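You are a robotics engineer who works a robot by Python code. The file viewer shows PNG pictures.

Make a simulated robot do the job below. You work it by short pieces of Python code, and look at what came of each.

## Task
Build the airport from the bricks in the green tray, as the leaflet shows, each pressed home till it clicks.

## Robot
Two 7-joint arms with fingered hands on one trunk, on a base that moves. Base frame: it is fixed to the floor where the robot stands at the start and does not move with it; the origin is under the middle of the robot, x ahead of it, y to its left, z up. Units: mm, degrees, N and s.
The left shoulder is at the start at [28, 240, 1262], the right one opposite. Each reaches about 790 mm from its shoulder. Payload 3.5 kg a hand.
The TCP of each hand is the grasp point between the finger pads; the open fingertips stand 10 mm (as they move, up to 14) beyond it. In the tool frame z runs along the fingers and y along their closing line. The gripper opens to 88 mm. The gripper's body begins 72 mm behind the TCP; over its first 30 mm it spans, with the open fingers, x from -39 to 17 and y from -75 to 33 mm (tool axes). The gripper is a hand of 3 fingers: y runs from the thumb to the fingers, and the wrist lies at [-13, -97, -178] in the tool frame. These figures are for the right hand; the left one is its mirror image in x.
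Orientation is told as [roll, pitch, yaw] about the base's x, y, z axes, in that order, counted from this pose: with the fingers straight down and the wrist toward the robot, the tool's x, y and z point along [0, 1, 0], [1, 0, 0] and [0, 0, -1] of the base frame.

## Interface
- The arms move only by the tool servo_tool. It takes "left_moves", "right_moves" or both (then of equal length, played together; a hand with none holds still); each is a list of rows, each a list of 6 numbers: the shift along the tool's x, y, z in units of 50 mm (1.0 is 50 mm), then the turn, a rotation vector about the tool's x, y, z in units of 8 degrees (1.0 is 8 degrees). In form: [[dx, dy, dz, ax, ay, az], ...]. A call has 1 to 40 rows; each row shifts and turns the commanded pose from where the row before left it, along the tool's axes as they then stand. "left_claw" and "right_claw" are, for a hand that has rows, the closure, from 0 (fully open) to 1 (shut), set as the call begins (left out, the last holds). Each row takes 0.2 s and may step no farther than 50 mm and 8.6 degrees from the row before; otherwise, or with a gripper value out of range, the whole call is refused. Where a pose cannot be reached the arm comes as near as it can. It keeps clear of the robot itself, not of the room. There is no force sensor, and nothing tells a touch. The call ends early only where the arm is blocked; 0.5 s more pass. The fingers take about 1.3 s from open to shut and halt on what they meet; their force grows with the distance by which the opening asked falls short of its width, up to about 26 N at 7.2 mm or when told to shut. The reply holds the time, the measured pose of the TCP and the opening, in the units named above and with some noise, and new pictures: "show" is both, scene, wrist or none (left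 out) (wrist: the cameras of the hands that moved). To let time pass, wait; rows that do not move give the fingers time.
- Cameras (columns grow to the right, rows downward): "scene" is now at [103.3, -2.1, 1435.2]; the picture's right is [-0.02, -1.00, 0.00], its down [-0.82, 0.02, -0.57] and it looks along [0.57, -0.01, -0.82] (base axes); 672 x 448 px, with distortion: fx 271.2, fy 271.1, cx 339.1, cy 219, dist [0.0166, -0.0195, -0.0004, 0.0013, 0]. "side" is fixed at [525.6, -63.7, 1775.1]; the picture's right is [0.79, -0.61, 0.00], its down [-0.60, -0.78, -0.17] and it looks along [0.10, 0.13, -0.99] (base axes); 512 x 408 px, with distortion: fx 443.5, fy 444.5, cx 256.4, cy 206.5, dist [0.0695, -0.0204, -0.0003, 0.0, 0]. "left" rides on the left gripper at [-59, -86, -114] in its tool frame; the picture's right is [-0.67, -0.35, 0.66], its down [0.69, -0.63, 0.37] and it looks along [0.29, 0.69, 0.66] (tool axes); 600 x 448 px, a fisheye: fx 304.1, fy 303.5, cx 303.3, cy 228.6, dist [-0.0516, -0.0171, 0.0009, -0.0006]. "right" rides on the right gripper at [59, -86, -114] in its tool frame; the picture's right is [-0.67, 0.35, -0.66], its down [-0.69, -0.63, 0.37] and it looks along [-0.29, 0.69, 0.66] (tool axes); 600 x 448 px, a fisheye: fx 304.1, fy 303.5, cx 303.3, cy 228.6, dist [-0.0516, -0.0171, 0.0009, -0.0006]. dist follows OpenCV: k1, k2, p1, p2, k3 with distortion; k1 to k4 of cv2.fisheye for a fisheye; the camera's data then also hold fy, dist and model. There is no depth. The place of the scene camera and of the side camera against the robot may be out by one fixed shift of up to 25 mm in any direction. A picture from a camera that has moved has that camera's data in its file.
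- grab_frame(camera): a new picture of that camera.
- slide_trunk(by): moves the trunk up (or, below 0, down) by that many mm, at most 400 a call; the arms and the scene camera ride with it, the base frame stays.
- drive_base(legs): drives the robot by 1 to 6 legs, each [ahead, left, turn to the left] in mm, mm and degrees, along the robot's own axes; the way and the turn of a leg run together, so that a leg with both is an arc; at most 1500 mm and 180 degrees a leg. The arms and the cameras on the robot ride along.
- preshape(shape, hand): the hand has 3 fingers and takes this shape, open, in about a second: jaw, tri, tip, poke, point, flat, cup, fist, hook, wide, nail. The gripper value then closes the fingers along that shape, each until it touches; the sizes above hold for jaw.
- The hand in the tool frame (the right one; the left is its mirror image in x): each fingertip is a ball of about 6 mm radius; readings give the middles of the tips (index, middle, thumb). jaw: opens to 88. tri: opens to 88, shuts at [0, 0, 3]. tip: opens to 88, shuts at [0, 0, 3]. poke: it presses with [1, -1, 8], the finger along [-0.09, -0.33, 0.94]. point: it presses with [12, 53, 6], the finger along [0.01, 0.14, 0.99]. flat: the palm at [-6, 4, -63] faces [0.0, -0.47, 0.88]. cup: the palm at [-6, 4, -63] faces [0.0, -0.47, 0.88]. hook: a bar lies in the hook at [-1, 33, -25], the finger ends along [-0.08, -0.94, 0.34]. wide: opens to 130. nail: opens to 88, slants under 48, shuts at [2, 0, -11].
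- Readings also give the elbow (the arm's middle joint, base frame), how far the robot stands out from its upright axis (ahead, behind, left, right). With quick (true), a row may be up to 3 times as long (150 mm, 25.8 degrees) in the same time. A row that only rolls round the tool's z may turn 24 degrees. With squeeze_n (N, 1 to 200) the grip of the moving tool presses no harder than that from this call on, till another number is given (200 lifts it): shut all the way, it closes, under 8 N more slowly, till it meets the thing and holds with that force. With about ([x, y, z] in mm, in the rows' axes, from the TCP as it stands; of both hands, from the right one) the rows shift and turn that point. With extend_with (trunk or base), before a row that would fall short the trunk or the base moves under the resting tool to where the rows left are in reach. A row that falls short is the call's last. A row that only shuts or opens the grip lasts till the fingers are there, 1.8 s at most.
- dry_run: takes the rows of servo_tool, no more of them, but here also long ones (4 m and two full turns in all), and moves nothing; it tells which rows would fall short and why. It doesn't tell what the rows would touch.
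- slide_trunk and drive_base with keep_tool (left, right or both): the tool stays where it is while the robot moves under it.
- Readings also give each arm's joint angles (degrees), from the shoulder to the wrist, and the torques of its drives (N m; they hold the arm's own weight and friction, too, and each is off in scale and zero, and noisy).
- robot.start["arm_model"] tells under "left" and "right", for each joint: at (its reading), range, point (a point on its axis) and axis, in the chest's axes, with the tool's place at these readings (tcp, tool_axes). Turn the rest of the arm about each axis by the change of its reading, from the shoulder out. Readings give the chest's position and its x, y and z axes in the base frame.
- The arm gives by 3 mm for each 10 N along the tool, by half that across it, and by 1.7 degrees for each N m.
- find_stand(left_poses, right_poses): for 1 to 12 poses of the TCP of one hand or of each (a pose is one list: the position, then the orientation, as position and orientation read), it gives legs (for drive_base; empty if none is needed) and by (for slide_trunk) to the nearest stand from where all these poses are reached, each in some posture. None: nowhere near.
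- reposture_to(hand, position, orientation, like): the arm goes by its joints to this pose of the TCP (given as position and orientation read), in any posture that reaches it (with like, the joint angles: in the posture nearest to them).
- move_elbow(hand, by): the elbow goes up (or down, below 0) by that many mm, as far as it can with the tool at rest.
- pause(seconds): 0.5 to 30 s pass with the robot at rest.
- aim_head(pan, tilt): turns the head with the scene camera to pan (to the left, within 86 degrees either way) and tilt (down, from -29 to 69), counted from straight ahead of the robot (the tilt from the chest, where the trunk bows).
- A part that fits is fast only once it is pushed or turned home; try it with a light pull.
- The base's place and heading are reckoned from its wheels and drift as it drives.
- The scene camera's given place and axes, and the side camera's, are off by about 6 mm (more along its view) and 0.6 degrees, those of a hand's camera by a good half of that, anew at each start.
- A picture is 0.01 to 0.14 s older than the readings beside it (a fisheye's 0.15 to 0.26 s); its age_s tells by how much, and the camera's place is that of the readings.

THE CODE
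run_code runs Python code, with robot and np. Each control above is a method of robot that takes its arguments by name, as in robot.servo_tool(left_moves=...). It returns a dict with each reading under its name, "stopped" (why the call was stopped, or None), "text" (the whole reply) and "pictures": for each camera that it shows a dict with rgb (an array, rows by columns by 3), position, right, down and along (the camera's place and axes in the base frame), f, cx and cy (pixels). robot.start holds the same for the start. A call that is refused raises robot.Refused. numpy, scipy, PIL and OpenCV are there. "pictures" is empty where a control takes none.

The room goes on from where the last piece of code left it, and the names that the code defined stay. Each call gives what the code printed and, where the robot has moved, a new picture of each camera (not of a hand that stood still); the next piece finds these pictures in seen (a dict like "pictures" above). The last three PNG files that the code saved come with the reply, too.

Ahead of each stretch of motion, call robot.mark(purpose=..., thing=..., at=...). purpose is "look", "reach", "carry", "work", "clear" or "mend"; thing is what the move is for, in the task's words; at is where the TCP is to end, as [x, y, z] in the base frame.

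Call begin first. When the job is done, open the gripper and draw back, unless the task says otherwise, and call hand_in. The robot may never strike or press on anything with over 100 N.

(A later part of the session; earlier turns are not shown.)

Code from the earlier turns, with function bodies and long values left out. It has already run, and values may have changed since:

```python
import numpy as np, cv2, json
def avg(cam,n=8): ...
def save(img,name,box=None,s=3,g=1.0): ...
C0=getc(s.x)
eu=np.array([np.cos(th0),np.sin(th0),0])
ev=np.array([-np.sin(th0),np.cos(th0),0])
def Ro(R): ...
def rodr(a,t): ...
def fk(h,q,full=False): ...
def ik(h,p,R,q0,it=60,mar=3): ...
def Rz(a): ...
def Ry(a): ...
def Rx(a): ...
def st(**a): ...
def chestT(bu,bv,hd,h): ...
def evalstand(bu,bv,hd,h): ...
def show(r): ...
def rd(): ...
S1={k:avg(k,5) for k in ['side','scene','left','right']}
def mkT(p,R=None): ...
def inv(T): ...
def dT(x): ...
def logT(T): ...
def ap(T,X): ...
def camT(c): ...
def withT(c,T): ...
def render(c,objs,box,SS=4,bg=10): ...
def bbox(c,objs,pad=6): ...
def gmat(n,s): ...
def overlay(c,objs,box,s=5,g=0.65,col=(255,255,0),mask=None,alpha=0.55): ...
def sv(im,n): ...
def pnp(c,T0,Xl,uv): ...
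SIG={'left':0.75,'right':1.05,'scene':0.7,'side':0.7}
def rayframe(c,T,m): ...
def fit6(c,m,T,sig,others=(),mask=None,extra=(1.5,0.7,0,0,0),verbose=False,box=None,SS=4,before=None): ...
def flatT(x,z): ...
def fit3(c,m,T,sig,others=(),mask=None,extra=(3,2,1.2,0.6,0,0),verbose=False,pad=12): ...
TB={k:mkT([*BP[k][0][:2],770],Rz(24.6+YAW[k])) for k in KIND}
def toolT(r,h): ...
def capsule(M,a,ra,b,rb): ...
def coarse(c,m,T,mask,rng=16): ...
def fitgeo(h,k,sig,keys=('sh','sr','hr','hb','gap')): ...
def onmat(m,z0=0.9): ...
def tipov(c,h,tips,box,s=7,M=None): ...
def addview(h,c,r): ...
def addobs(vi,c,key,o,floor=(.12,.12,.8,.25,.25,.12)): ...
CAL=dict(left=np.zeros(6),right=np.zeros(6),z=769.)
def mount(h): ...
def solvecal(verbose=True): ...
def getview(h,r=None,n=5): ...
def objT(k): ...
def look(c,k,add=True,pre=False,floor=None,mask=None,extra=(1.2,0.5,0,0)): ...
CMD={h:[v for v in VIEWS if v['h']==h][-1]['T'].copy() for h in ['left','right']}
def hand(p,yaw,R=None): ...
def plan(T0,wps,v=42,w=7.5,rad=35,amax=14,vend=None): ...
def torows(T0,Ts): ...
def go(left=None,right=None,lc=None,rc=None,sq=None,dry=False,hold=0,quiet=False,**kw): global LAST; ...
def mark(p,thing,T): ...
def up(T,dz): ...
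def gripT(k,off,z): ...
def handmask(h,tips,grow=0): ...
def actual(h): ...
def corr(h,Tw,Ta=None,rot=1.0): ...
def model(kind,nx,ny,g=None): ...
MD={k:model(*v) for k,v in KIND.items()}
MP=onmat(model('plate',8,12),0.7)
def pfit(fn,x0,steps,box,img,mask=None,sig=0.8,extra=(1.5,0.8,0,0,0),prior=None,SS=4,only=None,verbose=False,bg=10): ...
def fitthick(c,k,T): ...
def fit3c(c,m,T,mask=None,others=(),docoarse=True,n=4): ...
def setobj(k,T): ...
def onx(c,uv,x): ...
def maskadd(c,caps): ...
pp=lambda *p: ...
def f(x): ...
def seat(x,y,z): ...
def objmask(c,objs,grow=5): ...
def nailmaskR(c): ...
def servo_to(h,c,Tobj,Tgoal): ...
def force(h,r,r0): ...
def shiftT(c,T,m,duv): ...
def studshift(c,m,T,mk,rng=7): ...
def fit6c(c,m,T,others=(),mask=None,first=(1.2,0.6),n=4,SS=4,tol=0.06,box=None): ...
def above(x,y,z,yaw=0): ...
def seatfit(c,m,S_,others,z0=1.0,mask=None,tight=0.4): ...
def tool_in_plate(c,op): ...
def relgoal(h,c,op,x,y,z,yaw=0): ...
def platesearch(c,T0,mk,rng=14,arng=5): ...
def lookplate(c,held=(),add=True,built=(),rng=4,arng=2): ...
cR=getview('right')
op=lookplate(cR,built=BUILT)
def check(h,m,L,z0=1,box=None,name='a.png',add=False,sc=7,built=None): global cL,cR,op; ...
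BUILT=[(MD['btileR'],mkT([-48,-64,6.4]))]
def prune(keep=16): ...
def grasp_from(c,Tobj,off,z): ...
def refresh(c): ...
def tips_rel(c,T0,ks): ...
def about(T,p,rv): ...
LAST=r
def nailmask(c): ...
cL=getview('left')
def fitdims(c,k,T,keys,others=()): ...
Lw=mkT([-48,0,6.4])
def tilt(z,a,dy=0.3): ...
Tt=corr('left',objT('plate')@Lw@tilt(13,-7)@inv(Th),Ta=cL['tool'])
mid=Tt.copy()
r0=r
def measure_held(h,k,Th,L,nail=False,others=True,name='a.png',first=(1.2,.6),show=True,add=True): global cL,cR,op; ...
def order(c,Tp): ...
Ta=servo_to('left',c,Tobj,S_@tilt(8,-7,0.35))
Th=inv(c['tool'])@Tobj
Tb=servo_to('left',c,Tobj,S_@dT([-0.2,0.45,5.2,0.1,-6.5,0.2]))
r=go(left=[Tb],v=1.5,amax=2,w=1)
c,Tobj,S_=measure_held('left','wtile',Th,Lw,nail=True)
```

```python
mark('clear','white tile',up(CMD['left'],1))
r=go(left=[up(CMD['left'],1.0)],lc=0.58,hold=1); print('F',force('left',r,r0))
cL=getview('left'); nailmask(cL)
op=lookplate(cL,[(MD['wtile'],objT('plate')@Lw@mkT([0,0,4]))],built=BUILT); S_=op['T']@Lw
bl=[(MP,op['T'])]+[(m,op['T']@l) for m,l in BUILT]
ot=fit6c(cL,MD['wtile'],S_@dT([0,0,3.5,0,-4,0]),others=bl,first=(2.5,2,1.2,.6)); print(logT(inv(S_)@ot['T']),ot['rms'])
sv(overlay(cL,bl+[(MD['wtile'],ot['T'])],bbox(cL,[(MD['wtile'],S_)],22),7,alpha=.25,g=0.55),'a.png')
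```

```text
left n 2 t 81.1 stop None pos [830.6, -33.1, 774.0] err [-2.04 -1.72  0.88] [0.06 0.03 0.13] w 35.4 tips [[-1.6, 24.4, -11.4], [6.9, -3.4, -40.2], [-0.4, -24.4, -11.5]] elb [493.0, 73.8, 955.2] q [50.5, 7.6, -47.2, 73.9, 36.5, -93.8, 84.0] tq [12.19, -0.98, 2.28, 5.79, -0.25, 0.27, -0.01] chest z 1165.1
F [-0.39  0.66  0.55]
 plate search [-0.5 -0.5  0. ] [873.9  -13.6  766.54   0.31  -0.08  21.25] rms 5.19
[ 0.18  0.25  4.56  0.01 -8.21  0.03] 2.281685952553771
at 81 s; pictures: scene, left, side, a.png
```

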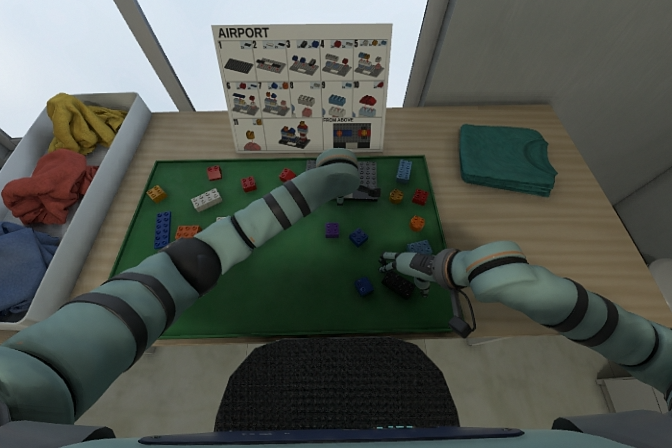

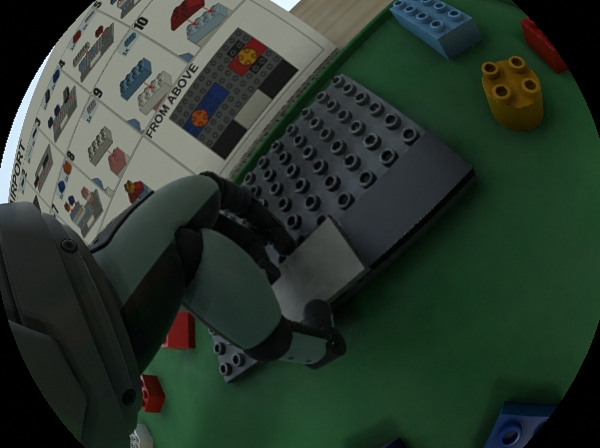

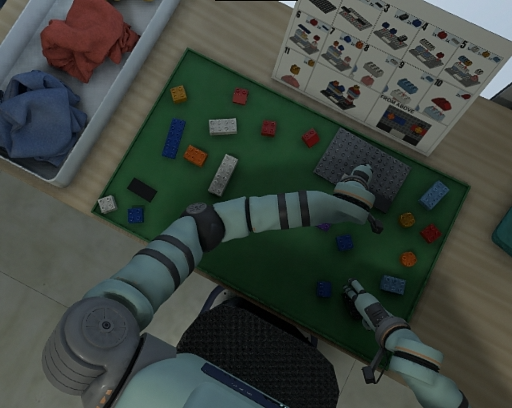

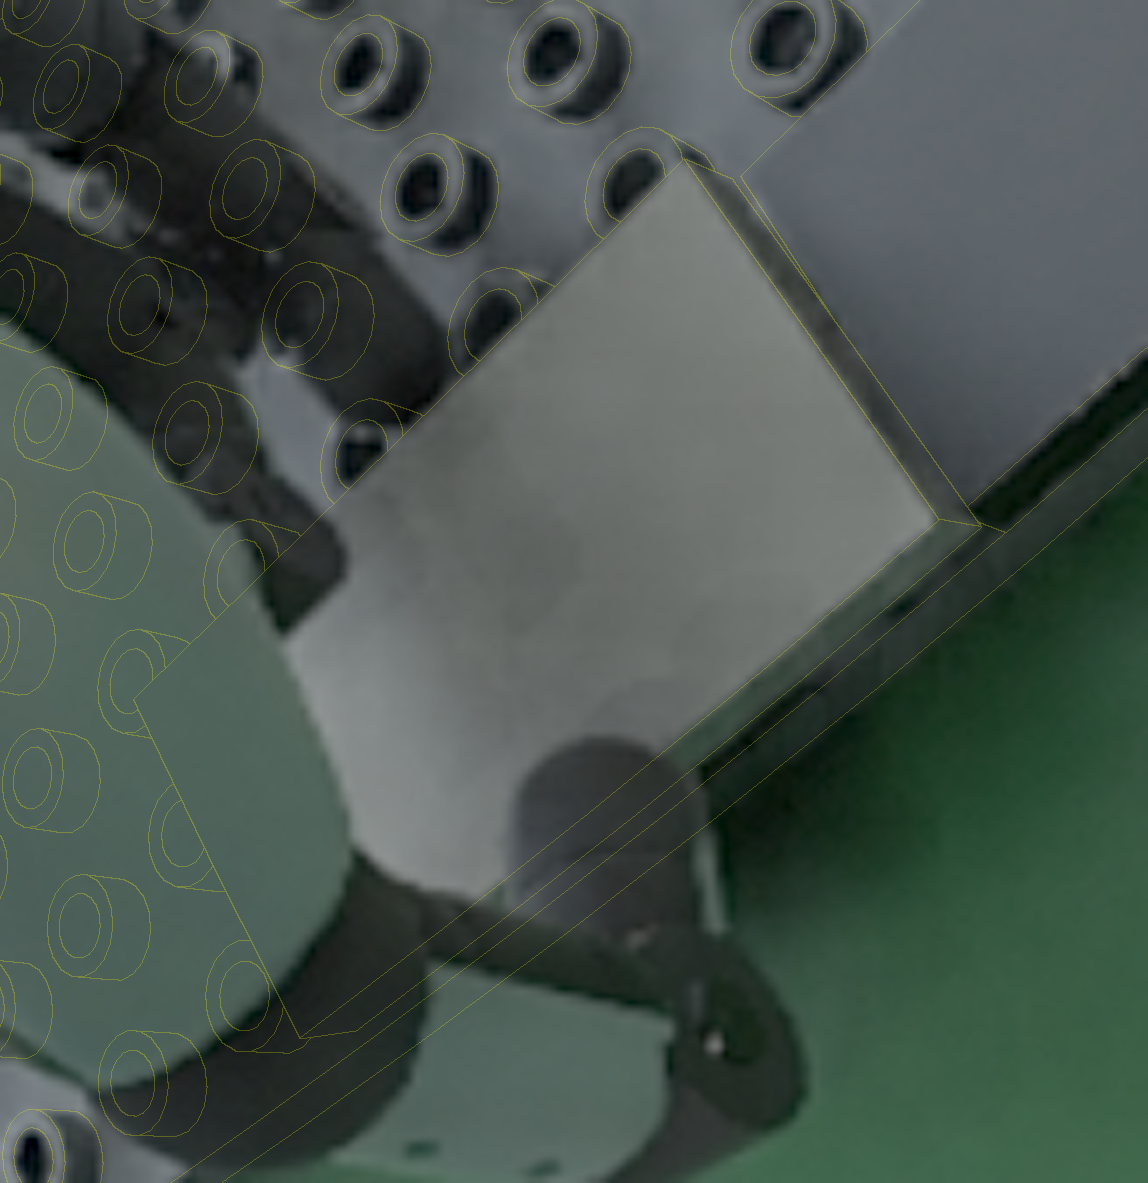

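```python
r=go(left=[up(CMD['left'],0.8)],lc=0.48,hold=1)
cL=getview('left'); nailmask(cL)
op=lookplate(cL,[(MD['wtile'],objT('plate')@Lw@mkT([0,0,4]))],built=BUILT); S_=op['T']@Lw
bl=[(MP,op['T'])]+[(m,op['T']@l) for m,l in BUILT]
ot=fit6c(cL,MD['wtile'],S_@dT([0,0,3.5,0,-4,0]),others=bl,first=(2.5,2,1.2,.6)); print(logT(inv(S_)@ot['T']),ot['rms'])
sv(overlay(cL,bl+[(MD['wtile'],ot['T'])],bbox(cL,[(MD['wtile'],S_)],22),7,alpha=.25,g=0.55),'a.png')
```

```text
left n 2 t 81.8 stop None pos [830.6, -33.0, 774.5] err [-2.04 -1.62  0.58] [-0.07  0.08  0.04] w 46.1 tips [[-1.1, 29.2, -10.9], [6.8, -2.7, -39.0], [0.0, -30.1, -11.1]] elb [493.0, 73.8, 955.2] q [50.5, 7.6, -47.1, 74.1, 36.6, -94.0, 84.0] tq [12.25, -0.49, 2.5, 6.04, -0.3, 0.12, 0.0] chest z 1165.1
 plate search [ 0. -2.  0.] [874.36 -14.61 766.62   0.23   0.01  21.23] rms 5.32
[ 0.29  0.32  4.39  0.03 -8.19 -0.07] 2.2750816853056657
at 82 s; pictures: scene, left, side, a.png
```

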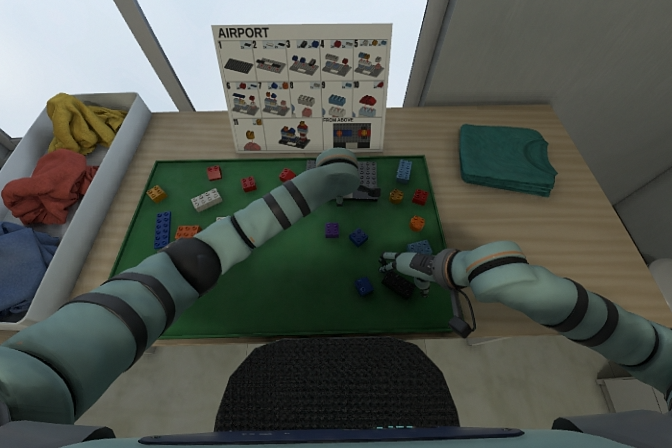

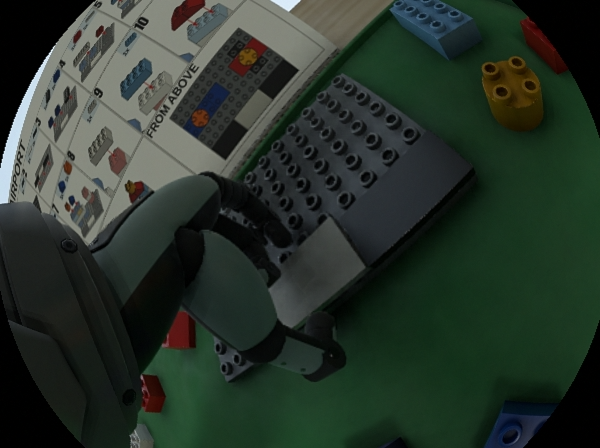

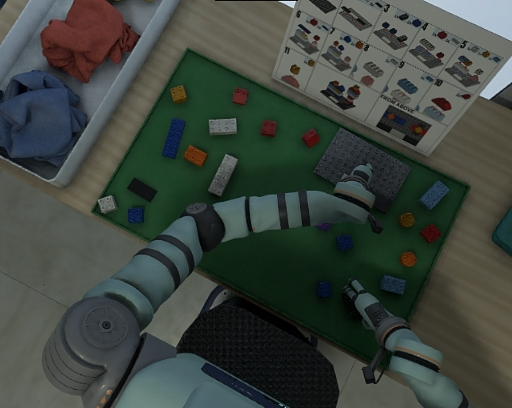

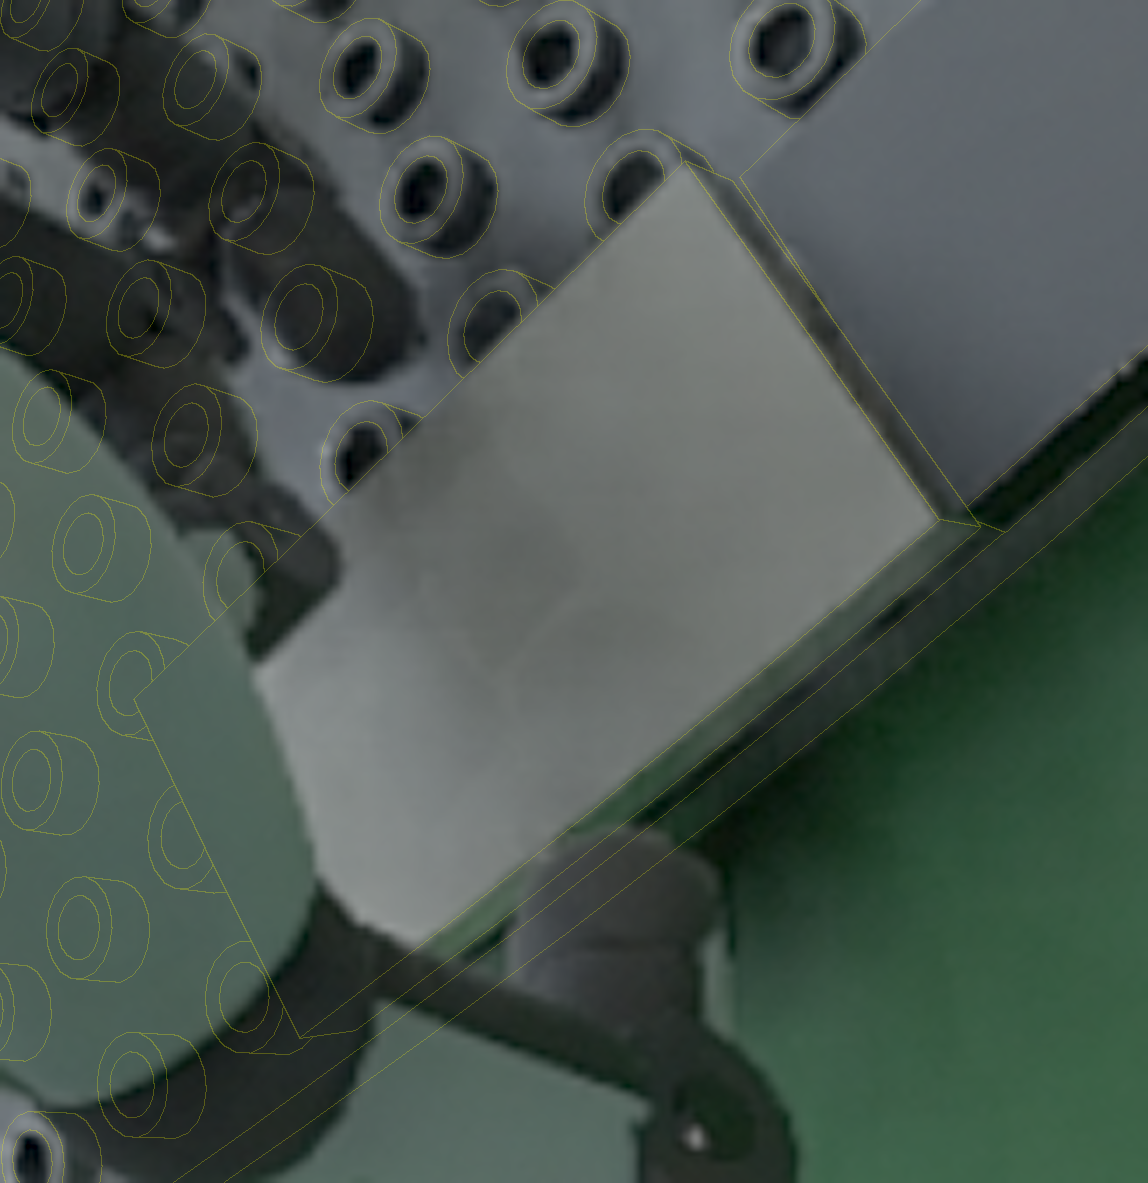

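```python
Tp=relgoal('left',cL,op,-48-0.5,0-1.3,6.4+6.4+8.5)
mark('reach','white tile',up(Tp,18))
r=go(left=[up(CMD['left'],14),up(Tp,18)],v=18,amax=10,rad=6)
r=robot.preshape(shape='jaw',hand='left'); LAST=r
r=go(left=[CMD['left']],lc=0.92,sq=200); r0=r
cL=getview('left')
op=lookplate(cL,[(MD['wtile'],objT('plate')@Lw@mkT([0,0,4]))],built=BUILT); S_=op['T']@Lw
bl=[(MP,op['T'])]+[(m,op['T']@l) for m,l in BUILT]
ot=fit6c(cL,MD['wtile'],S_@dT([0,0,4.4,0,-8,0]),others=bl,first=(1.2,.6)); print(logT(inv(S_)@ot['T']),ot['rms'])
print('tips rel seat',ap(inv(S_)@cL['tool'],LAST['left_fingertips']))
sv(overlay(cL,bl+[(MD['wtile'],ot['T'])],bbox(cL,[(MD['wtile'],S_)],22),7,alpha=.25,g=0.55),'a.png')
```

```text
left n 4 t 83.0 stop None pos [829.3, -34.7, 808.0] err [-2.17 -2.62  2.7 ] [-0.2   0.29  0.18] w 46.1 tips [[-1.1, 29.2, -10.9], [6.8, -2.7, -39.0], [-0.6, -29.6, -11.2]] elb [488.0, 87.3, 952.1] q [49.3, 10.1, -45.6, 82.7, 36.7, -96.0, 83.5] tq [12.04, -1.12, 2.62, 5.79, -0.25, 0.12, -0.02] chest z 1165.1
left n 1 t 86.2 stop None pos [829.3, -34.7, 807.7] err [-2.17 -2.62  2.4 ] [-0.1   0.33  0.18] w 6.3 tips [[-4.6, 8.1, 2.8], [8.2, 8.7, 2.8], [-0.4, -5.8, 1.4]] elb [488.0, 87.3, 952.1] q [49.3, 10.0, -45.6, 82.6, 36.7, -96.0, 83.5] tq [12.04, -0.55, 2.58, 5.82, -0.3, 0.18, -0.01] chest z 1165.1
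 plate search [-1.   -1.5   0.25] [873.96 -14.65 766.41   0.35   0.01  21.32] rms 5.3
[ 0.03  0.18  4.6   0.25 -7.87  0.22] 2.4230117773742577
tips rel seat [[ 8.21 -6.77 31.8 ]
 [ 8.81  6.03 31.77]
 [-5.68 -2.56 33.26]]
at 86 s; pictures: scene, left, side, a.png
```

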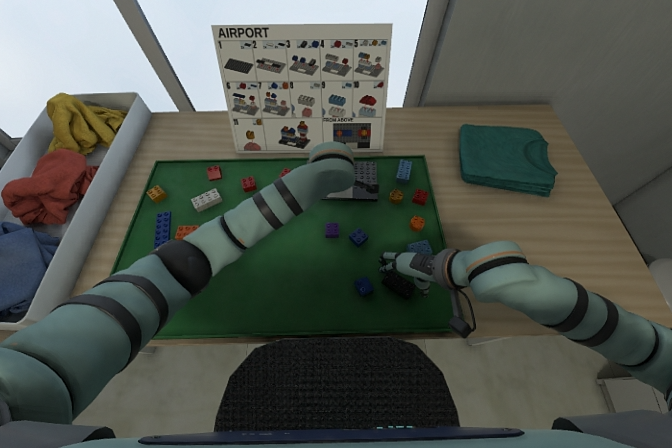

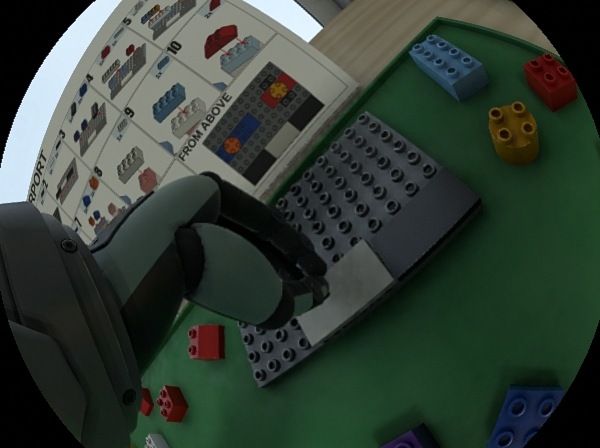

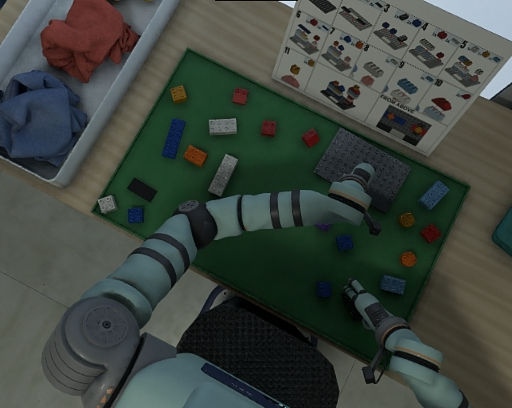

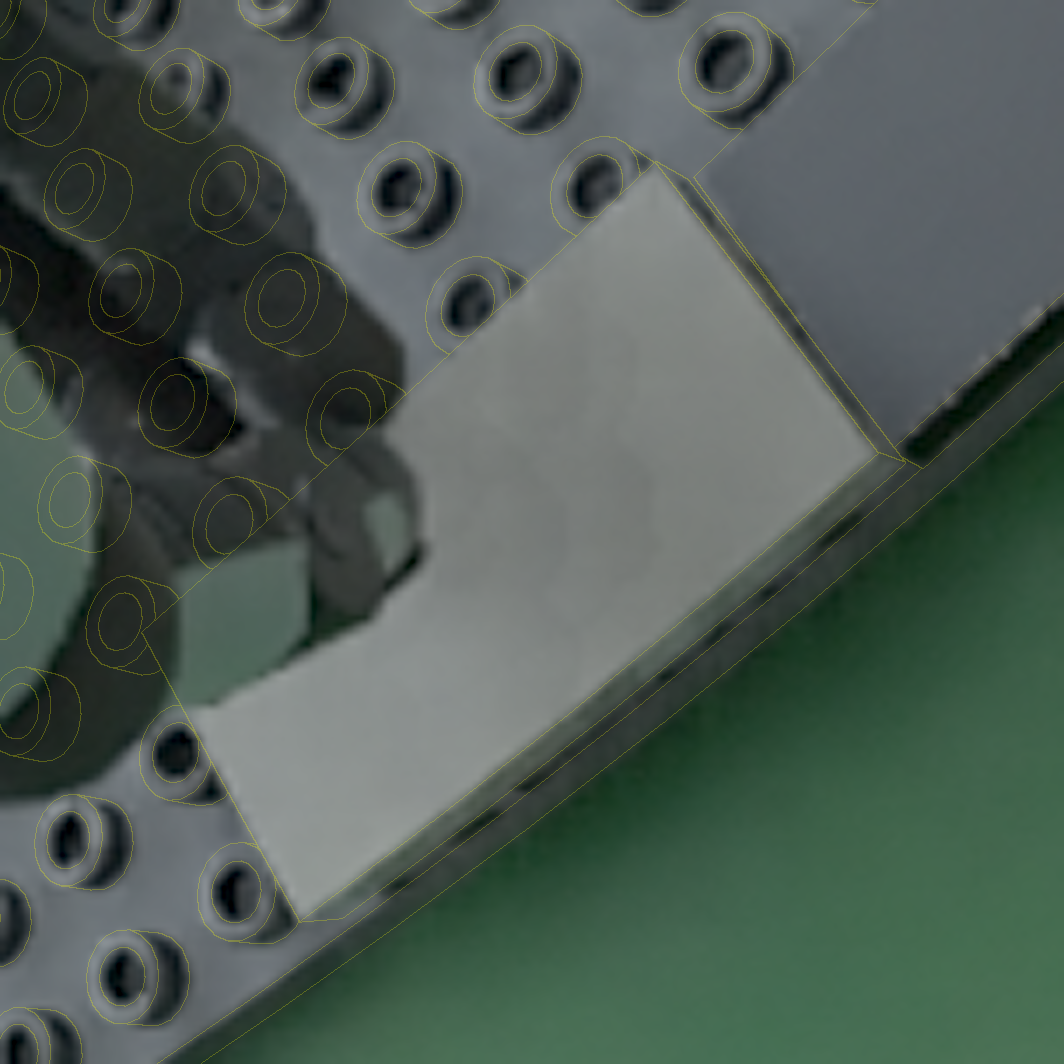

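```python
Tp=relgoal('left',cL,op,-48-2.0,0-0.5,6.4+6.4+8.5)
mark('work','white tile',up(Tp,-14))
r=go(left=[up(Tp,7),up(Tp,-14)],v=4.5,amax=5,vend=3,rad=2); print('F',force('left',r,r0))
def check(h,m,L,z0=0,name='a.png',add=False,sc=7,nail=False):
    global cR,cL,op
    c=getview(h); c['mask']=handmask(h,LAST[h+'_fingertips'],2)
    if nail: nailmask(c)
    op=lookplate(c,[(m,objT('plate')@L@mkT([0,0,1]))],built=BUILT,add=add); S_=op['T']@L
    print(' tips rel seat',ap(inv(S_)@c['tool'],LAST[h+'_fingertips']).ravel())
    allb=sorted([(mm,l,False) for mm,l in BUILT]+[(m,L,True)],key=lambda b:(round(b[1][2,3]),-np.linalg.norm(ap(op['T'],b[1][:3,3])-c['position'])))
    i=[b[2] for b in allb].index(True); pre=[(MP,op['T'])]+[(b[0],op['T']@b[1]) for b in allb[:i]]; post=[(b[0],op['T']@b[1]) for b in allb[i+1:]]
    box=bbox(c,[(m,S_@mkT([0,0,z0]))],9); Lh=8*max(m['nx'],m['ny']); ax=np.degrees(.4/(8*m['ny'])); ay=np.degrees(.4/(8*m['nx'])); f=lambda x:S_@dT(x)
    o=pfit(lambda x:(c,pre+[(m,f(x))]+post),[0,0,z0,0,0,0],[.3,.3,.4,ax*1.3,ay*1.3,np.degrees(.4/Lh)],box,c['rgb'],c['mask'],SIG[h],(1.5,1,.5,0,0,0),only=[len(pre)],prior=([0,0,z0,0,0,0],[.12,.12,4,4,6,.3]))
    o['T']=f(o['x']); print(' rel seat',o['x'],'sd',o['sd'],'rms',round(o['rms'],2))
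    sv(overlay(c,pre+[(m,S_)]+post,bbox(c,[(m,S_)],26),sc,alpha=.2,g=0.55),name)
    if h=='right': cR=c
    else: cL=c
    return o
o=check('left',MD['wtile'],Lw)
```

```text
left n 9 t 88.3 stop None pos [829.4, -33.0, 786.5] err [ 0.54 -1.82 14.93] [-0.19 -0.9   0.07] w 7.4 tips [[-4.6, 9.1, 2.8], [9.3, 8.7, 2.7], [0.5, -11.0, 3.5]] elb [482.3, 87.8, 949.4] q [48.7, 10.8, -48.7, 80.0, 33.3, -89.8, 83.8] tq [-1.38, 1.84, -2.23, -4.15, 2.39, -1.07, -0.33] chest z 1165.0
F [ 2.66 -2.82 28.5 ]
 plate search [ 0.5 -2.   0.5] [875.14 -14.34 766.68   0.1   -0.42  21.18] rms 5.18
 tips rel seat [  8.6   -5.87  10.52   8.19   8.03  10.58 -11.49  -0.78   9.54]
 rel seat [-0.08 -0.02  0.23 -0.18 -0.3  -0.1 ] sd [0.09 0.06 0.14 0.24 0.12 0.13] rms 2.14
at 88 s; pictures: scene, left, side, a.png
```

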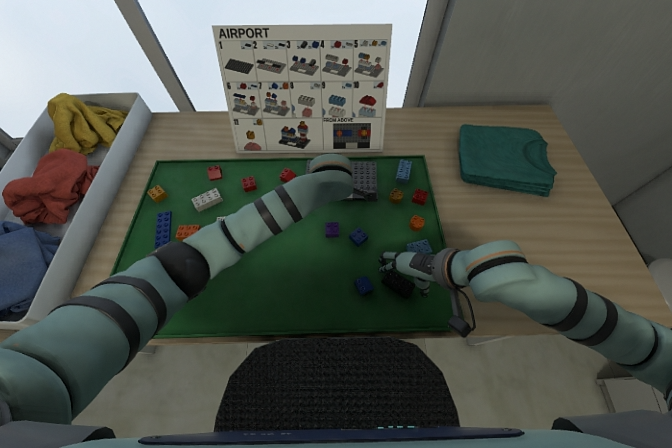

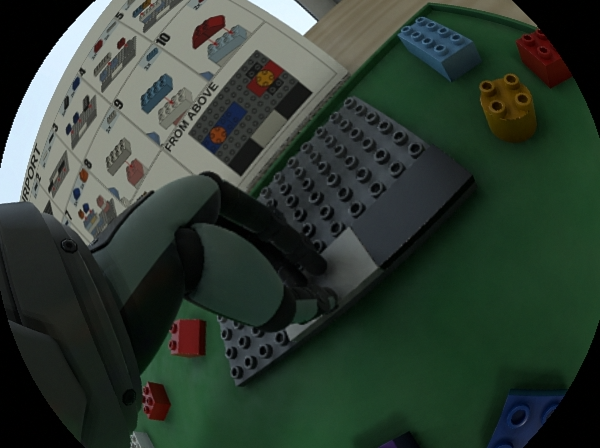

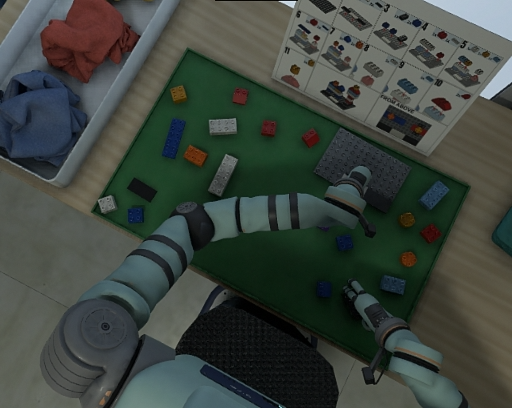

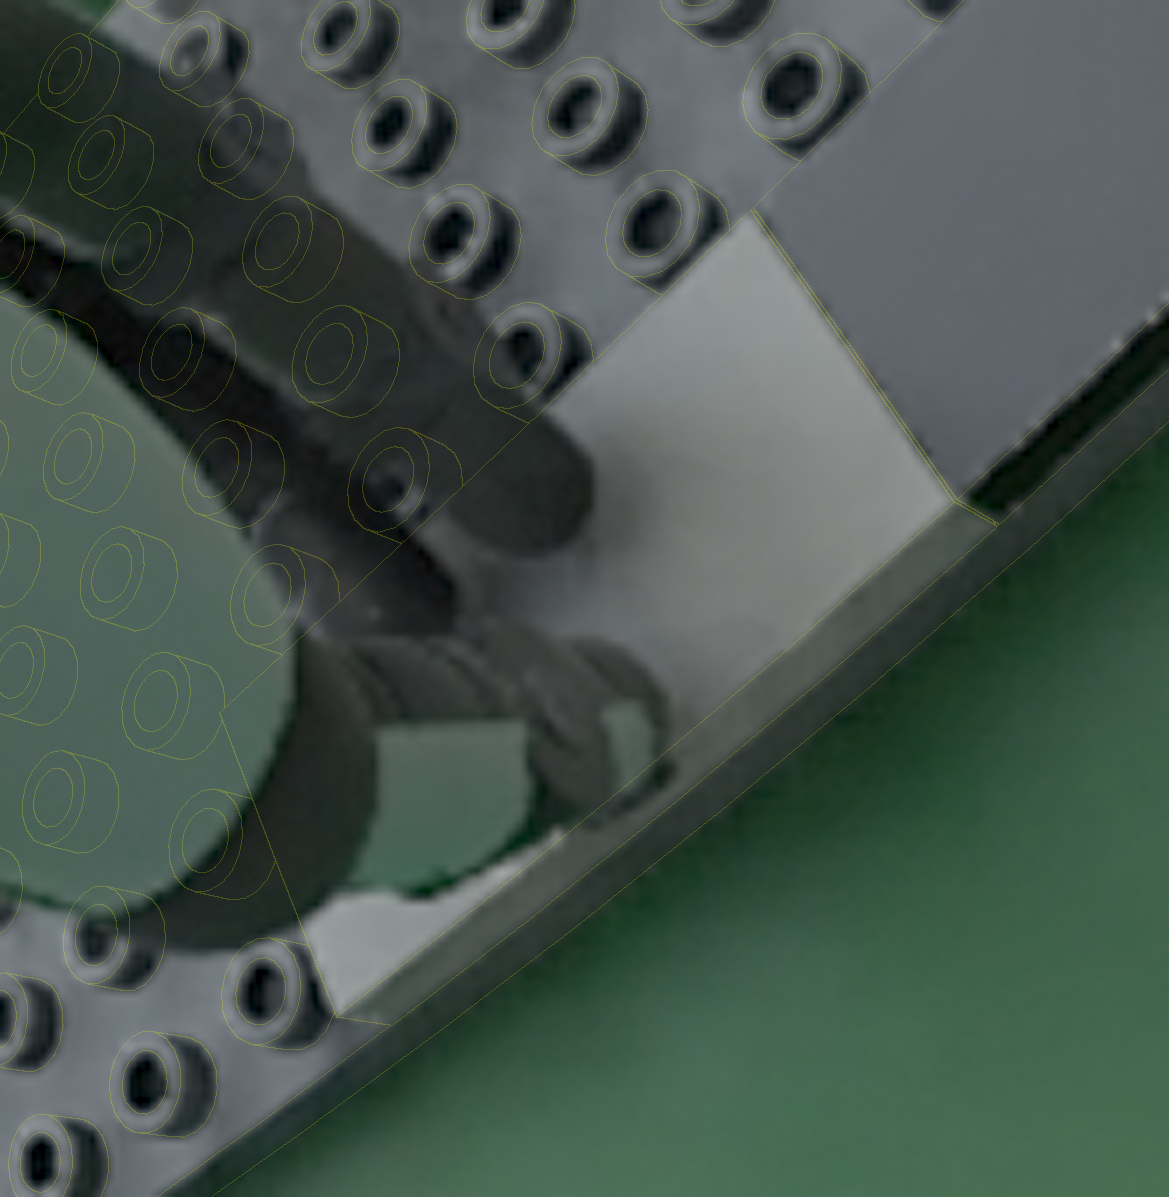

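```python
BUILT.append((MD['wtile'],Lw))
cs_=withT(S1['side'],camT(C0['side'])); sc1=avg('scene',3)
# rim of the basket's right wall, seen by the side and scene cameras
save(S1['side']['rgb'],'a.png',(0,0,200,220),5,0.7); save(sc1['rgb'],'b.png',(0,80,200,340),4.5,0.7)
TB['btileL'][2,3]=CAL['z']
for k in ['btileL','blueL','w22','yel22','blueplate','slopeA','or23','lb24']: TB[k][2,3]=CAL['z']
Hh=corr('left',TB['btileL']@hand([0,12,38],0),Ta=up(CMD['left'],1)); Hh[:3,3]=(TB['btileL']@hand([0,12,38],0))[:3,3]+[2,2,-1]
rr=go(left=[up(CMD['left'],50),up(Hh,15),Hh],dry=True)
def elbow_path(h,Ts):
    o=np.array(LAST['chest position']); Rc=np.array(LAST['chest axes']).T; q=np.array(LAST[h+'_joint angles'])
    for T in Ts: q,e=ik(h,Rc.T@(T[:3,3]-o),Rc.T@T[:3,:3],q,20)
    P=fk(h,q,True)[2]@Rc.T+o; print('q',q,'e',e,'elbow uvz',P[3]@eu,P[3]@ev,P[3][2])
elbow_path('left',plan(CMD['left'],[up(CMD['left'],50),Hh,up(Hh,-44)]))
```

```text
every row is in reach
left fingertips at the last pose, as now bent (base frame): [[444.0, 270.0, 801.0], [437.0, 283.0, 802.0], [423.0, 268.0, 801.0]]
q [-24.22  77.6  -12.56 117.58  34.73 -31.63  56.59] e 0.0018047512283357692 elbow uvz 192.26699481589824 169.33452278526858 1100.628133791655
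at 88 s; pictures: scene, side, a.png, b.png
```

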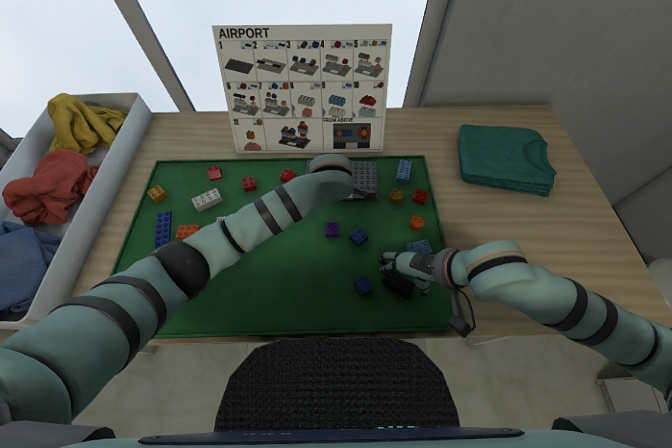

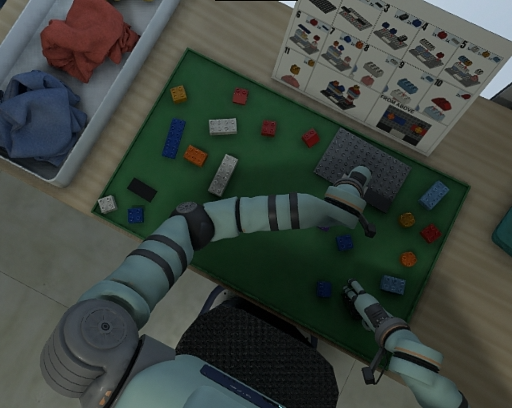

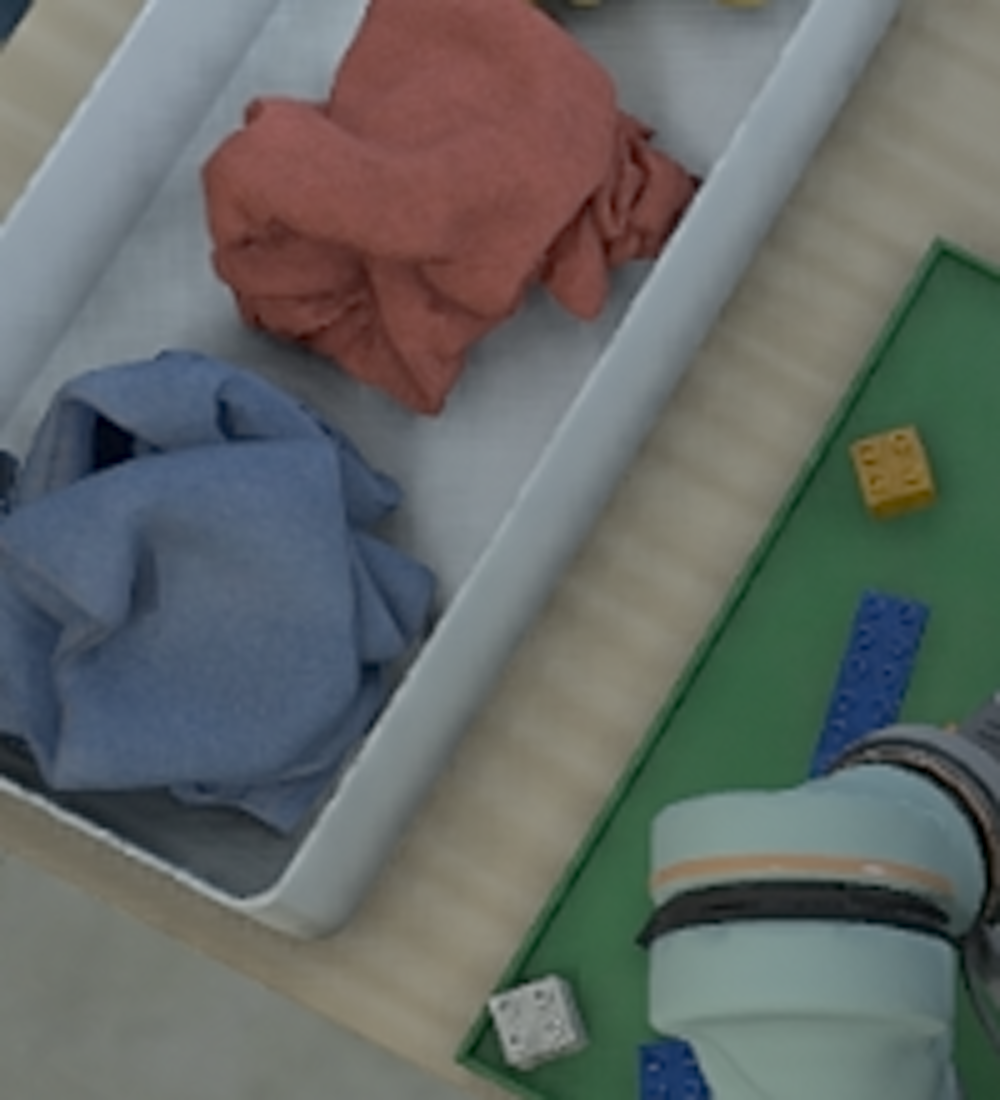

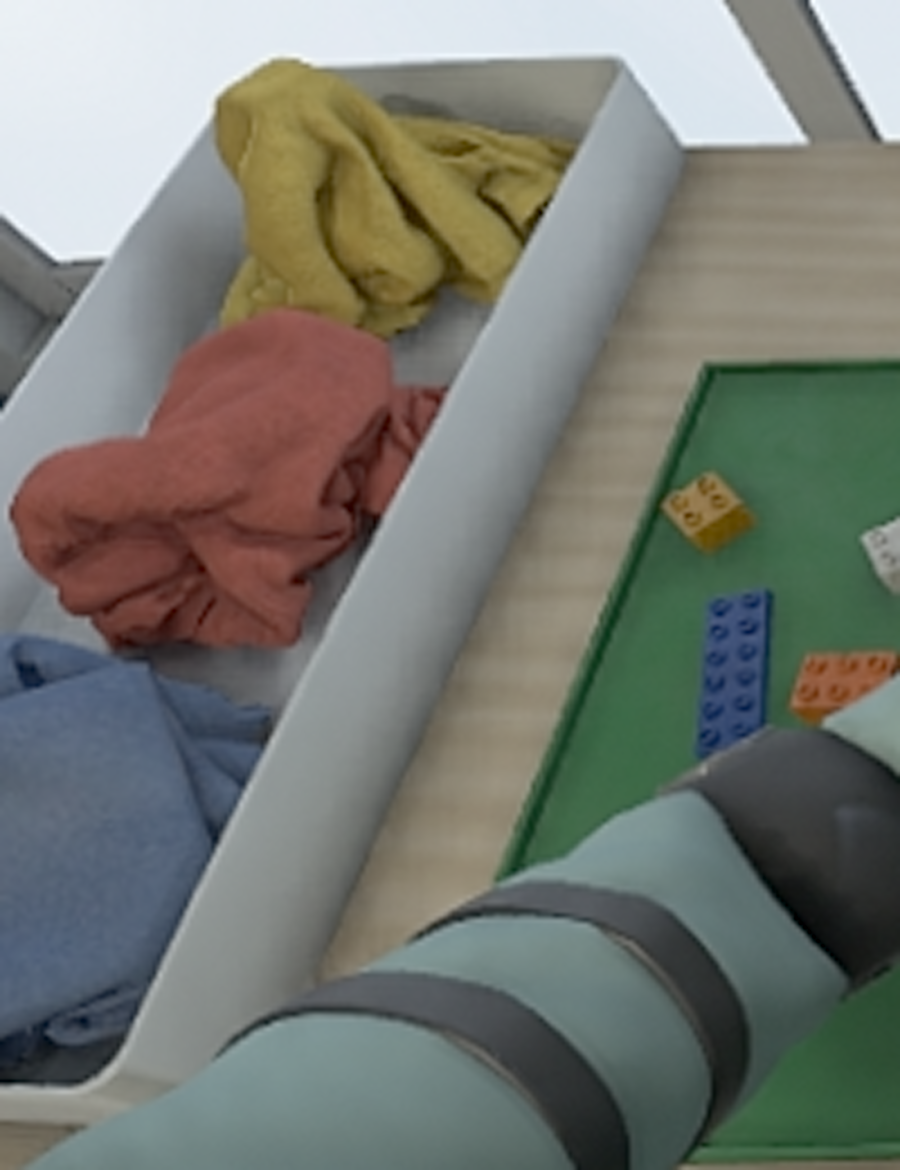

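```python
import inspect
cs=avg('side',4); csc=avg('scene',4)
from PIL import Image
Image.fromarray(np.clip(cs['rgb'],0,255).astype(np.uint8)).resize((1280,1020),Image.LANCZOS).save('side.png')
Image.fromarray(np.clip(csc['rgb'],0,255).astype(np.uint8)).resize((1344,896),Image.LANCZOS).save('scene.png')
```

```text
at 88 s; pictures: side.png, scene.png
```

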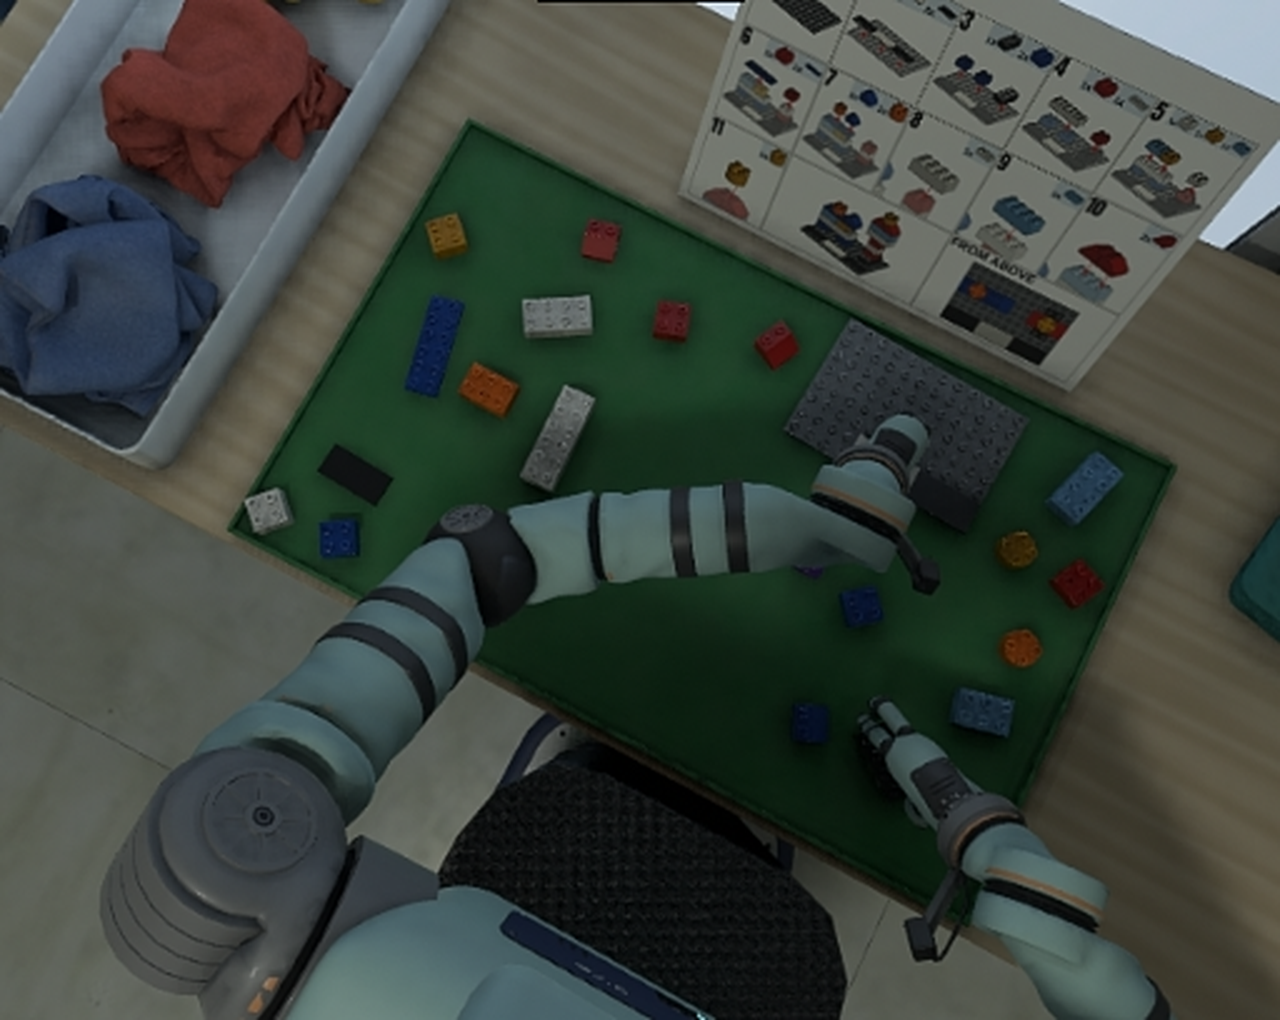

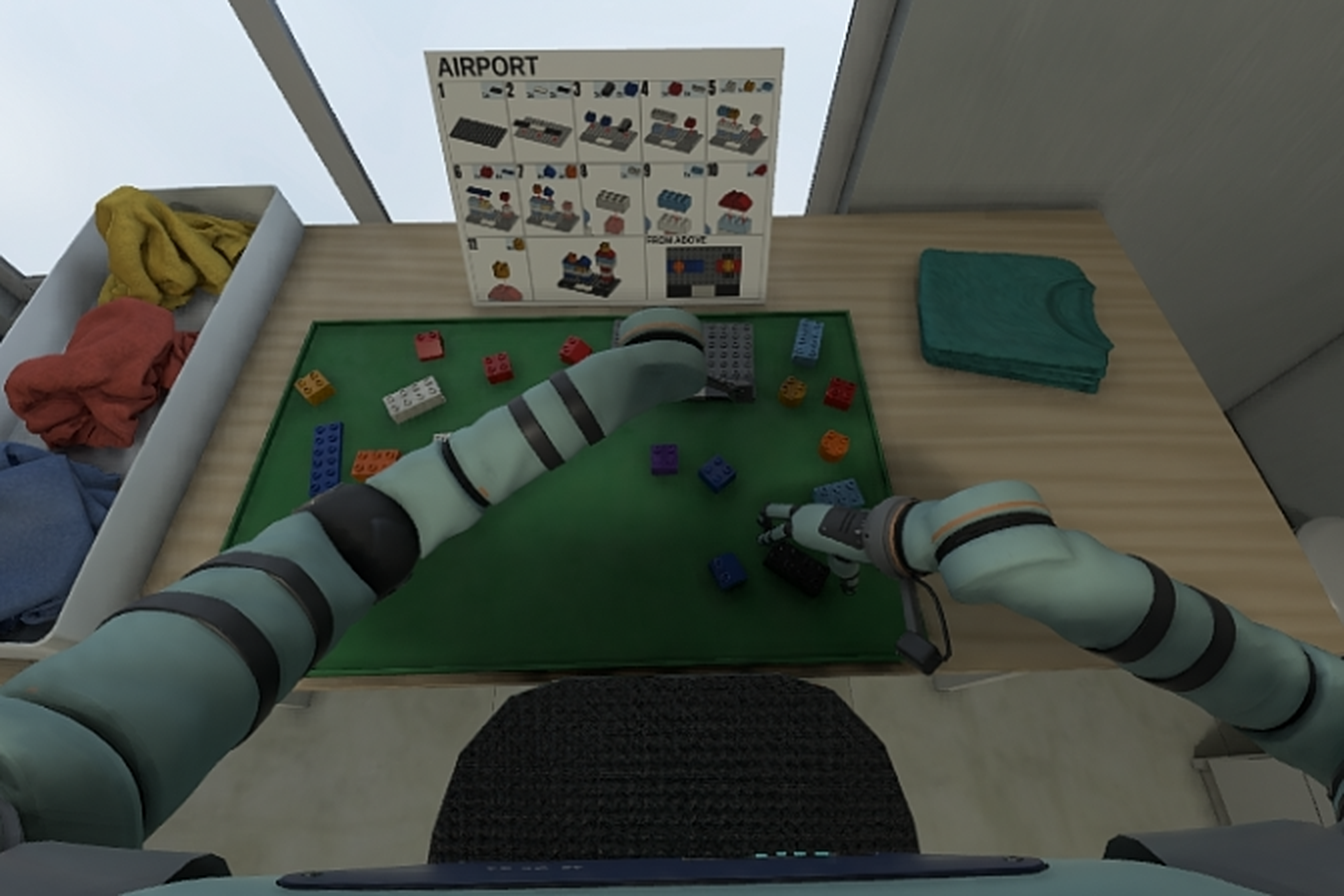

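```python
mark('reach','black tile',Hh)
r=go(left=[up(CMD['left'],55),up(Hh,20),Hh])
r=robot.preshape(shape='nail',hand='left'); LAST=r; print(r['left_fingertips'],r['left_width'],r['left_position'])
c=getview('left'); cL=c
save(c['rgb'],'a.png',s=2,g=0.6)
```

```text
left n 17 t 92.7 stop None pos [433.7, 270.0, 802.2] err [-1.23 -3.32 -1.25] [-0.2   0.24  0.  ] w 6.6 tips [[-5.3, 8.8, 3.7], [9.0, 9.0, 2.4], [-0.1, -9.9, 3.3]] elb [86.2, 225.4, 1118.7] q [-34.0, 78.1, 2.2, 124.8, 45.2, -37.3, 51.7] tq [1.29, 9.94, 3.32, 3.05, -0.12, 0.38, 0.01] chest z 1164.4
[[-0.2, 48.0, 1.9], [7.0, -4.1, -37.2], [0.1, -49.5, 2.2]] 86.1 [433.7, 270.0, 802.2]
at 94 s; pictures: scene, left, side, a.png
```

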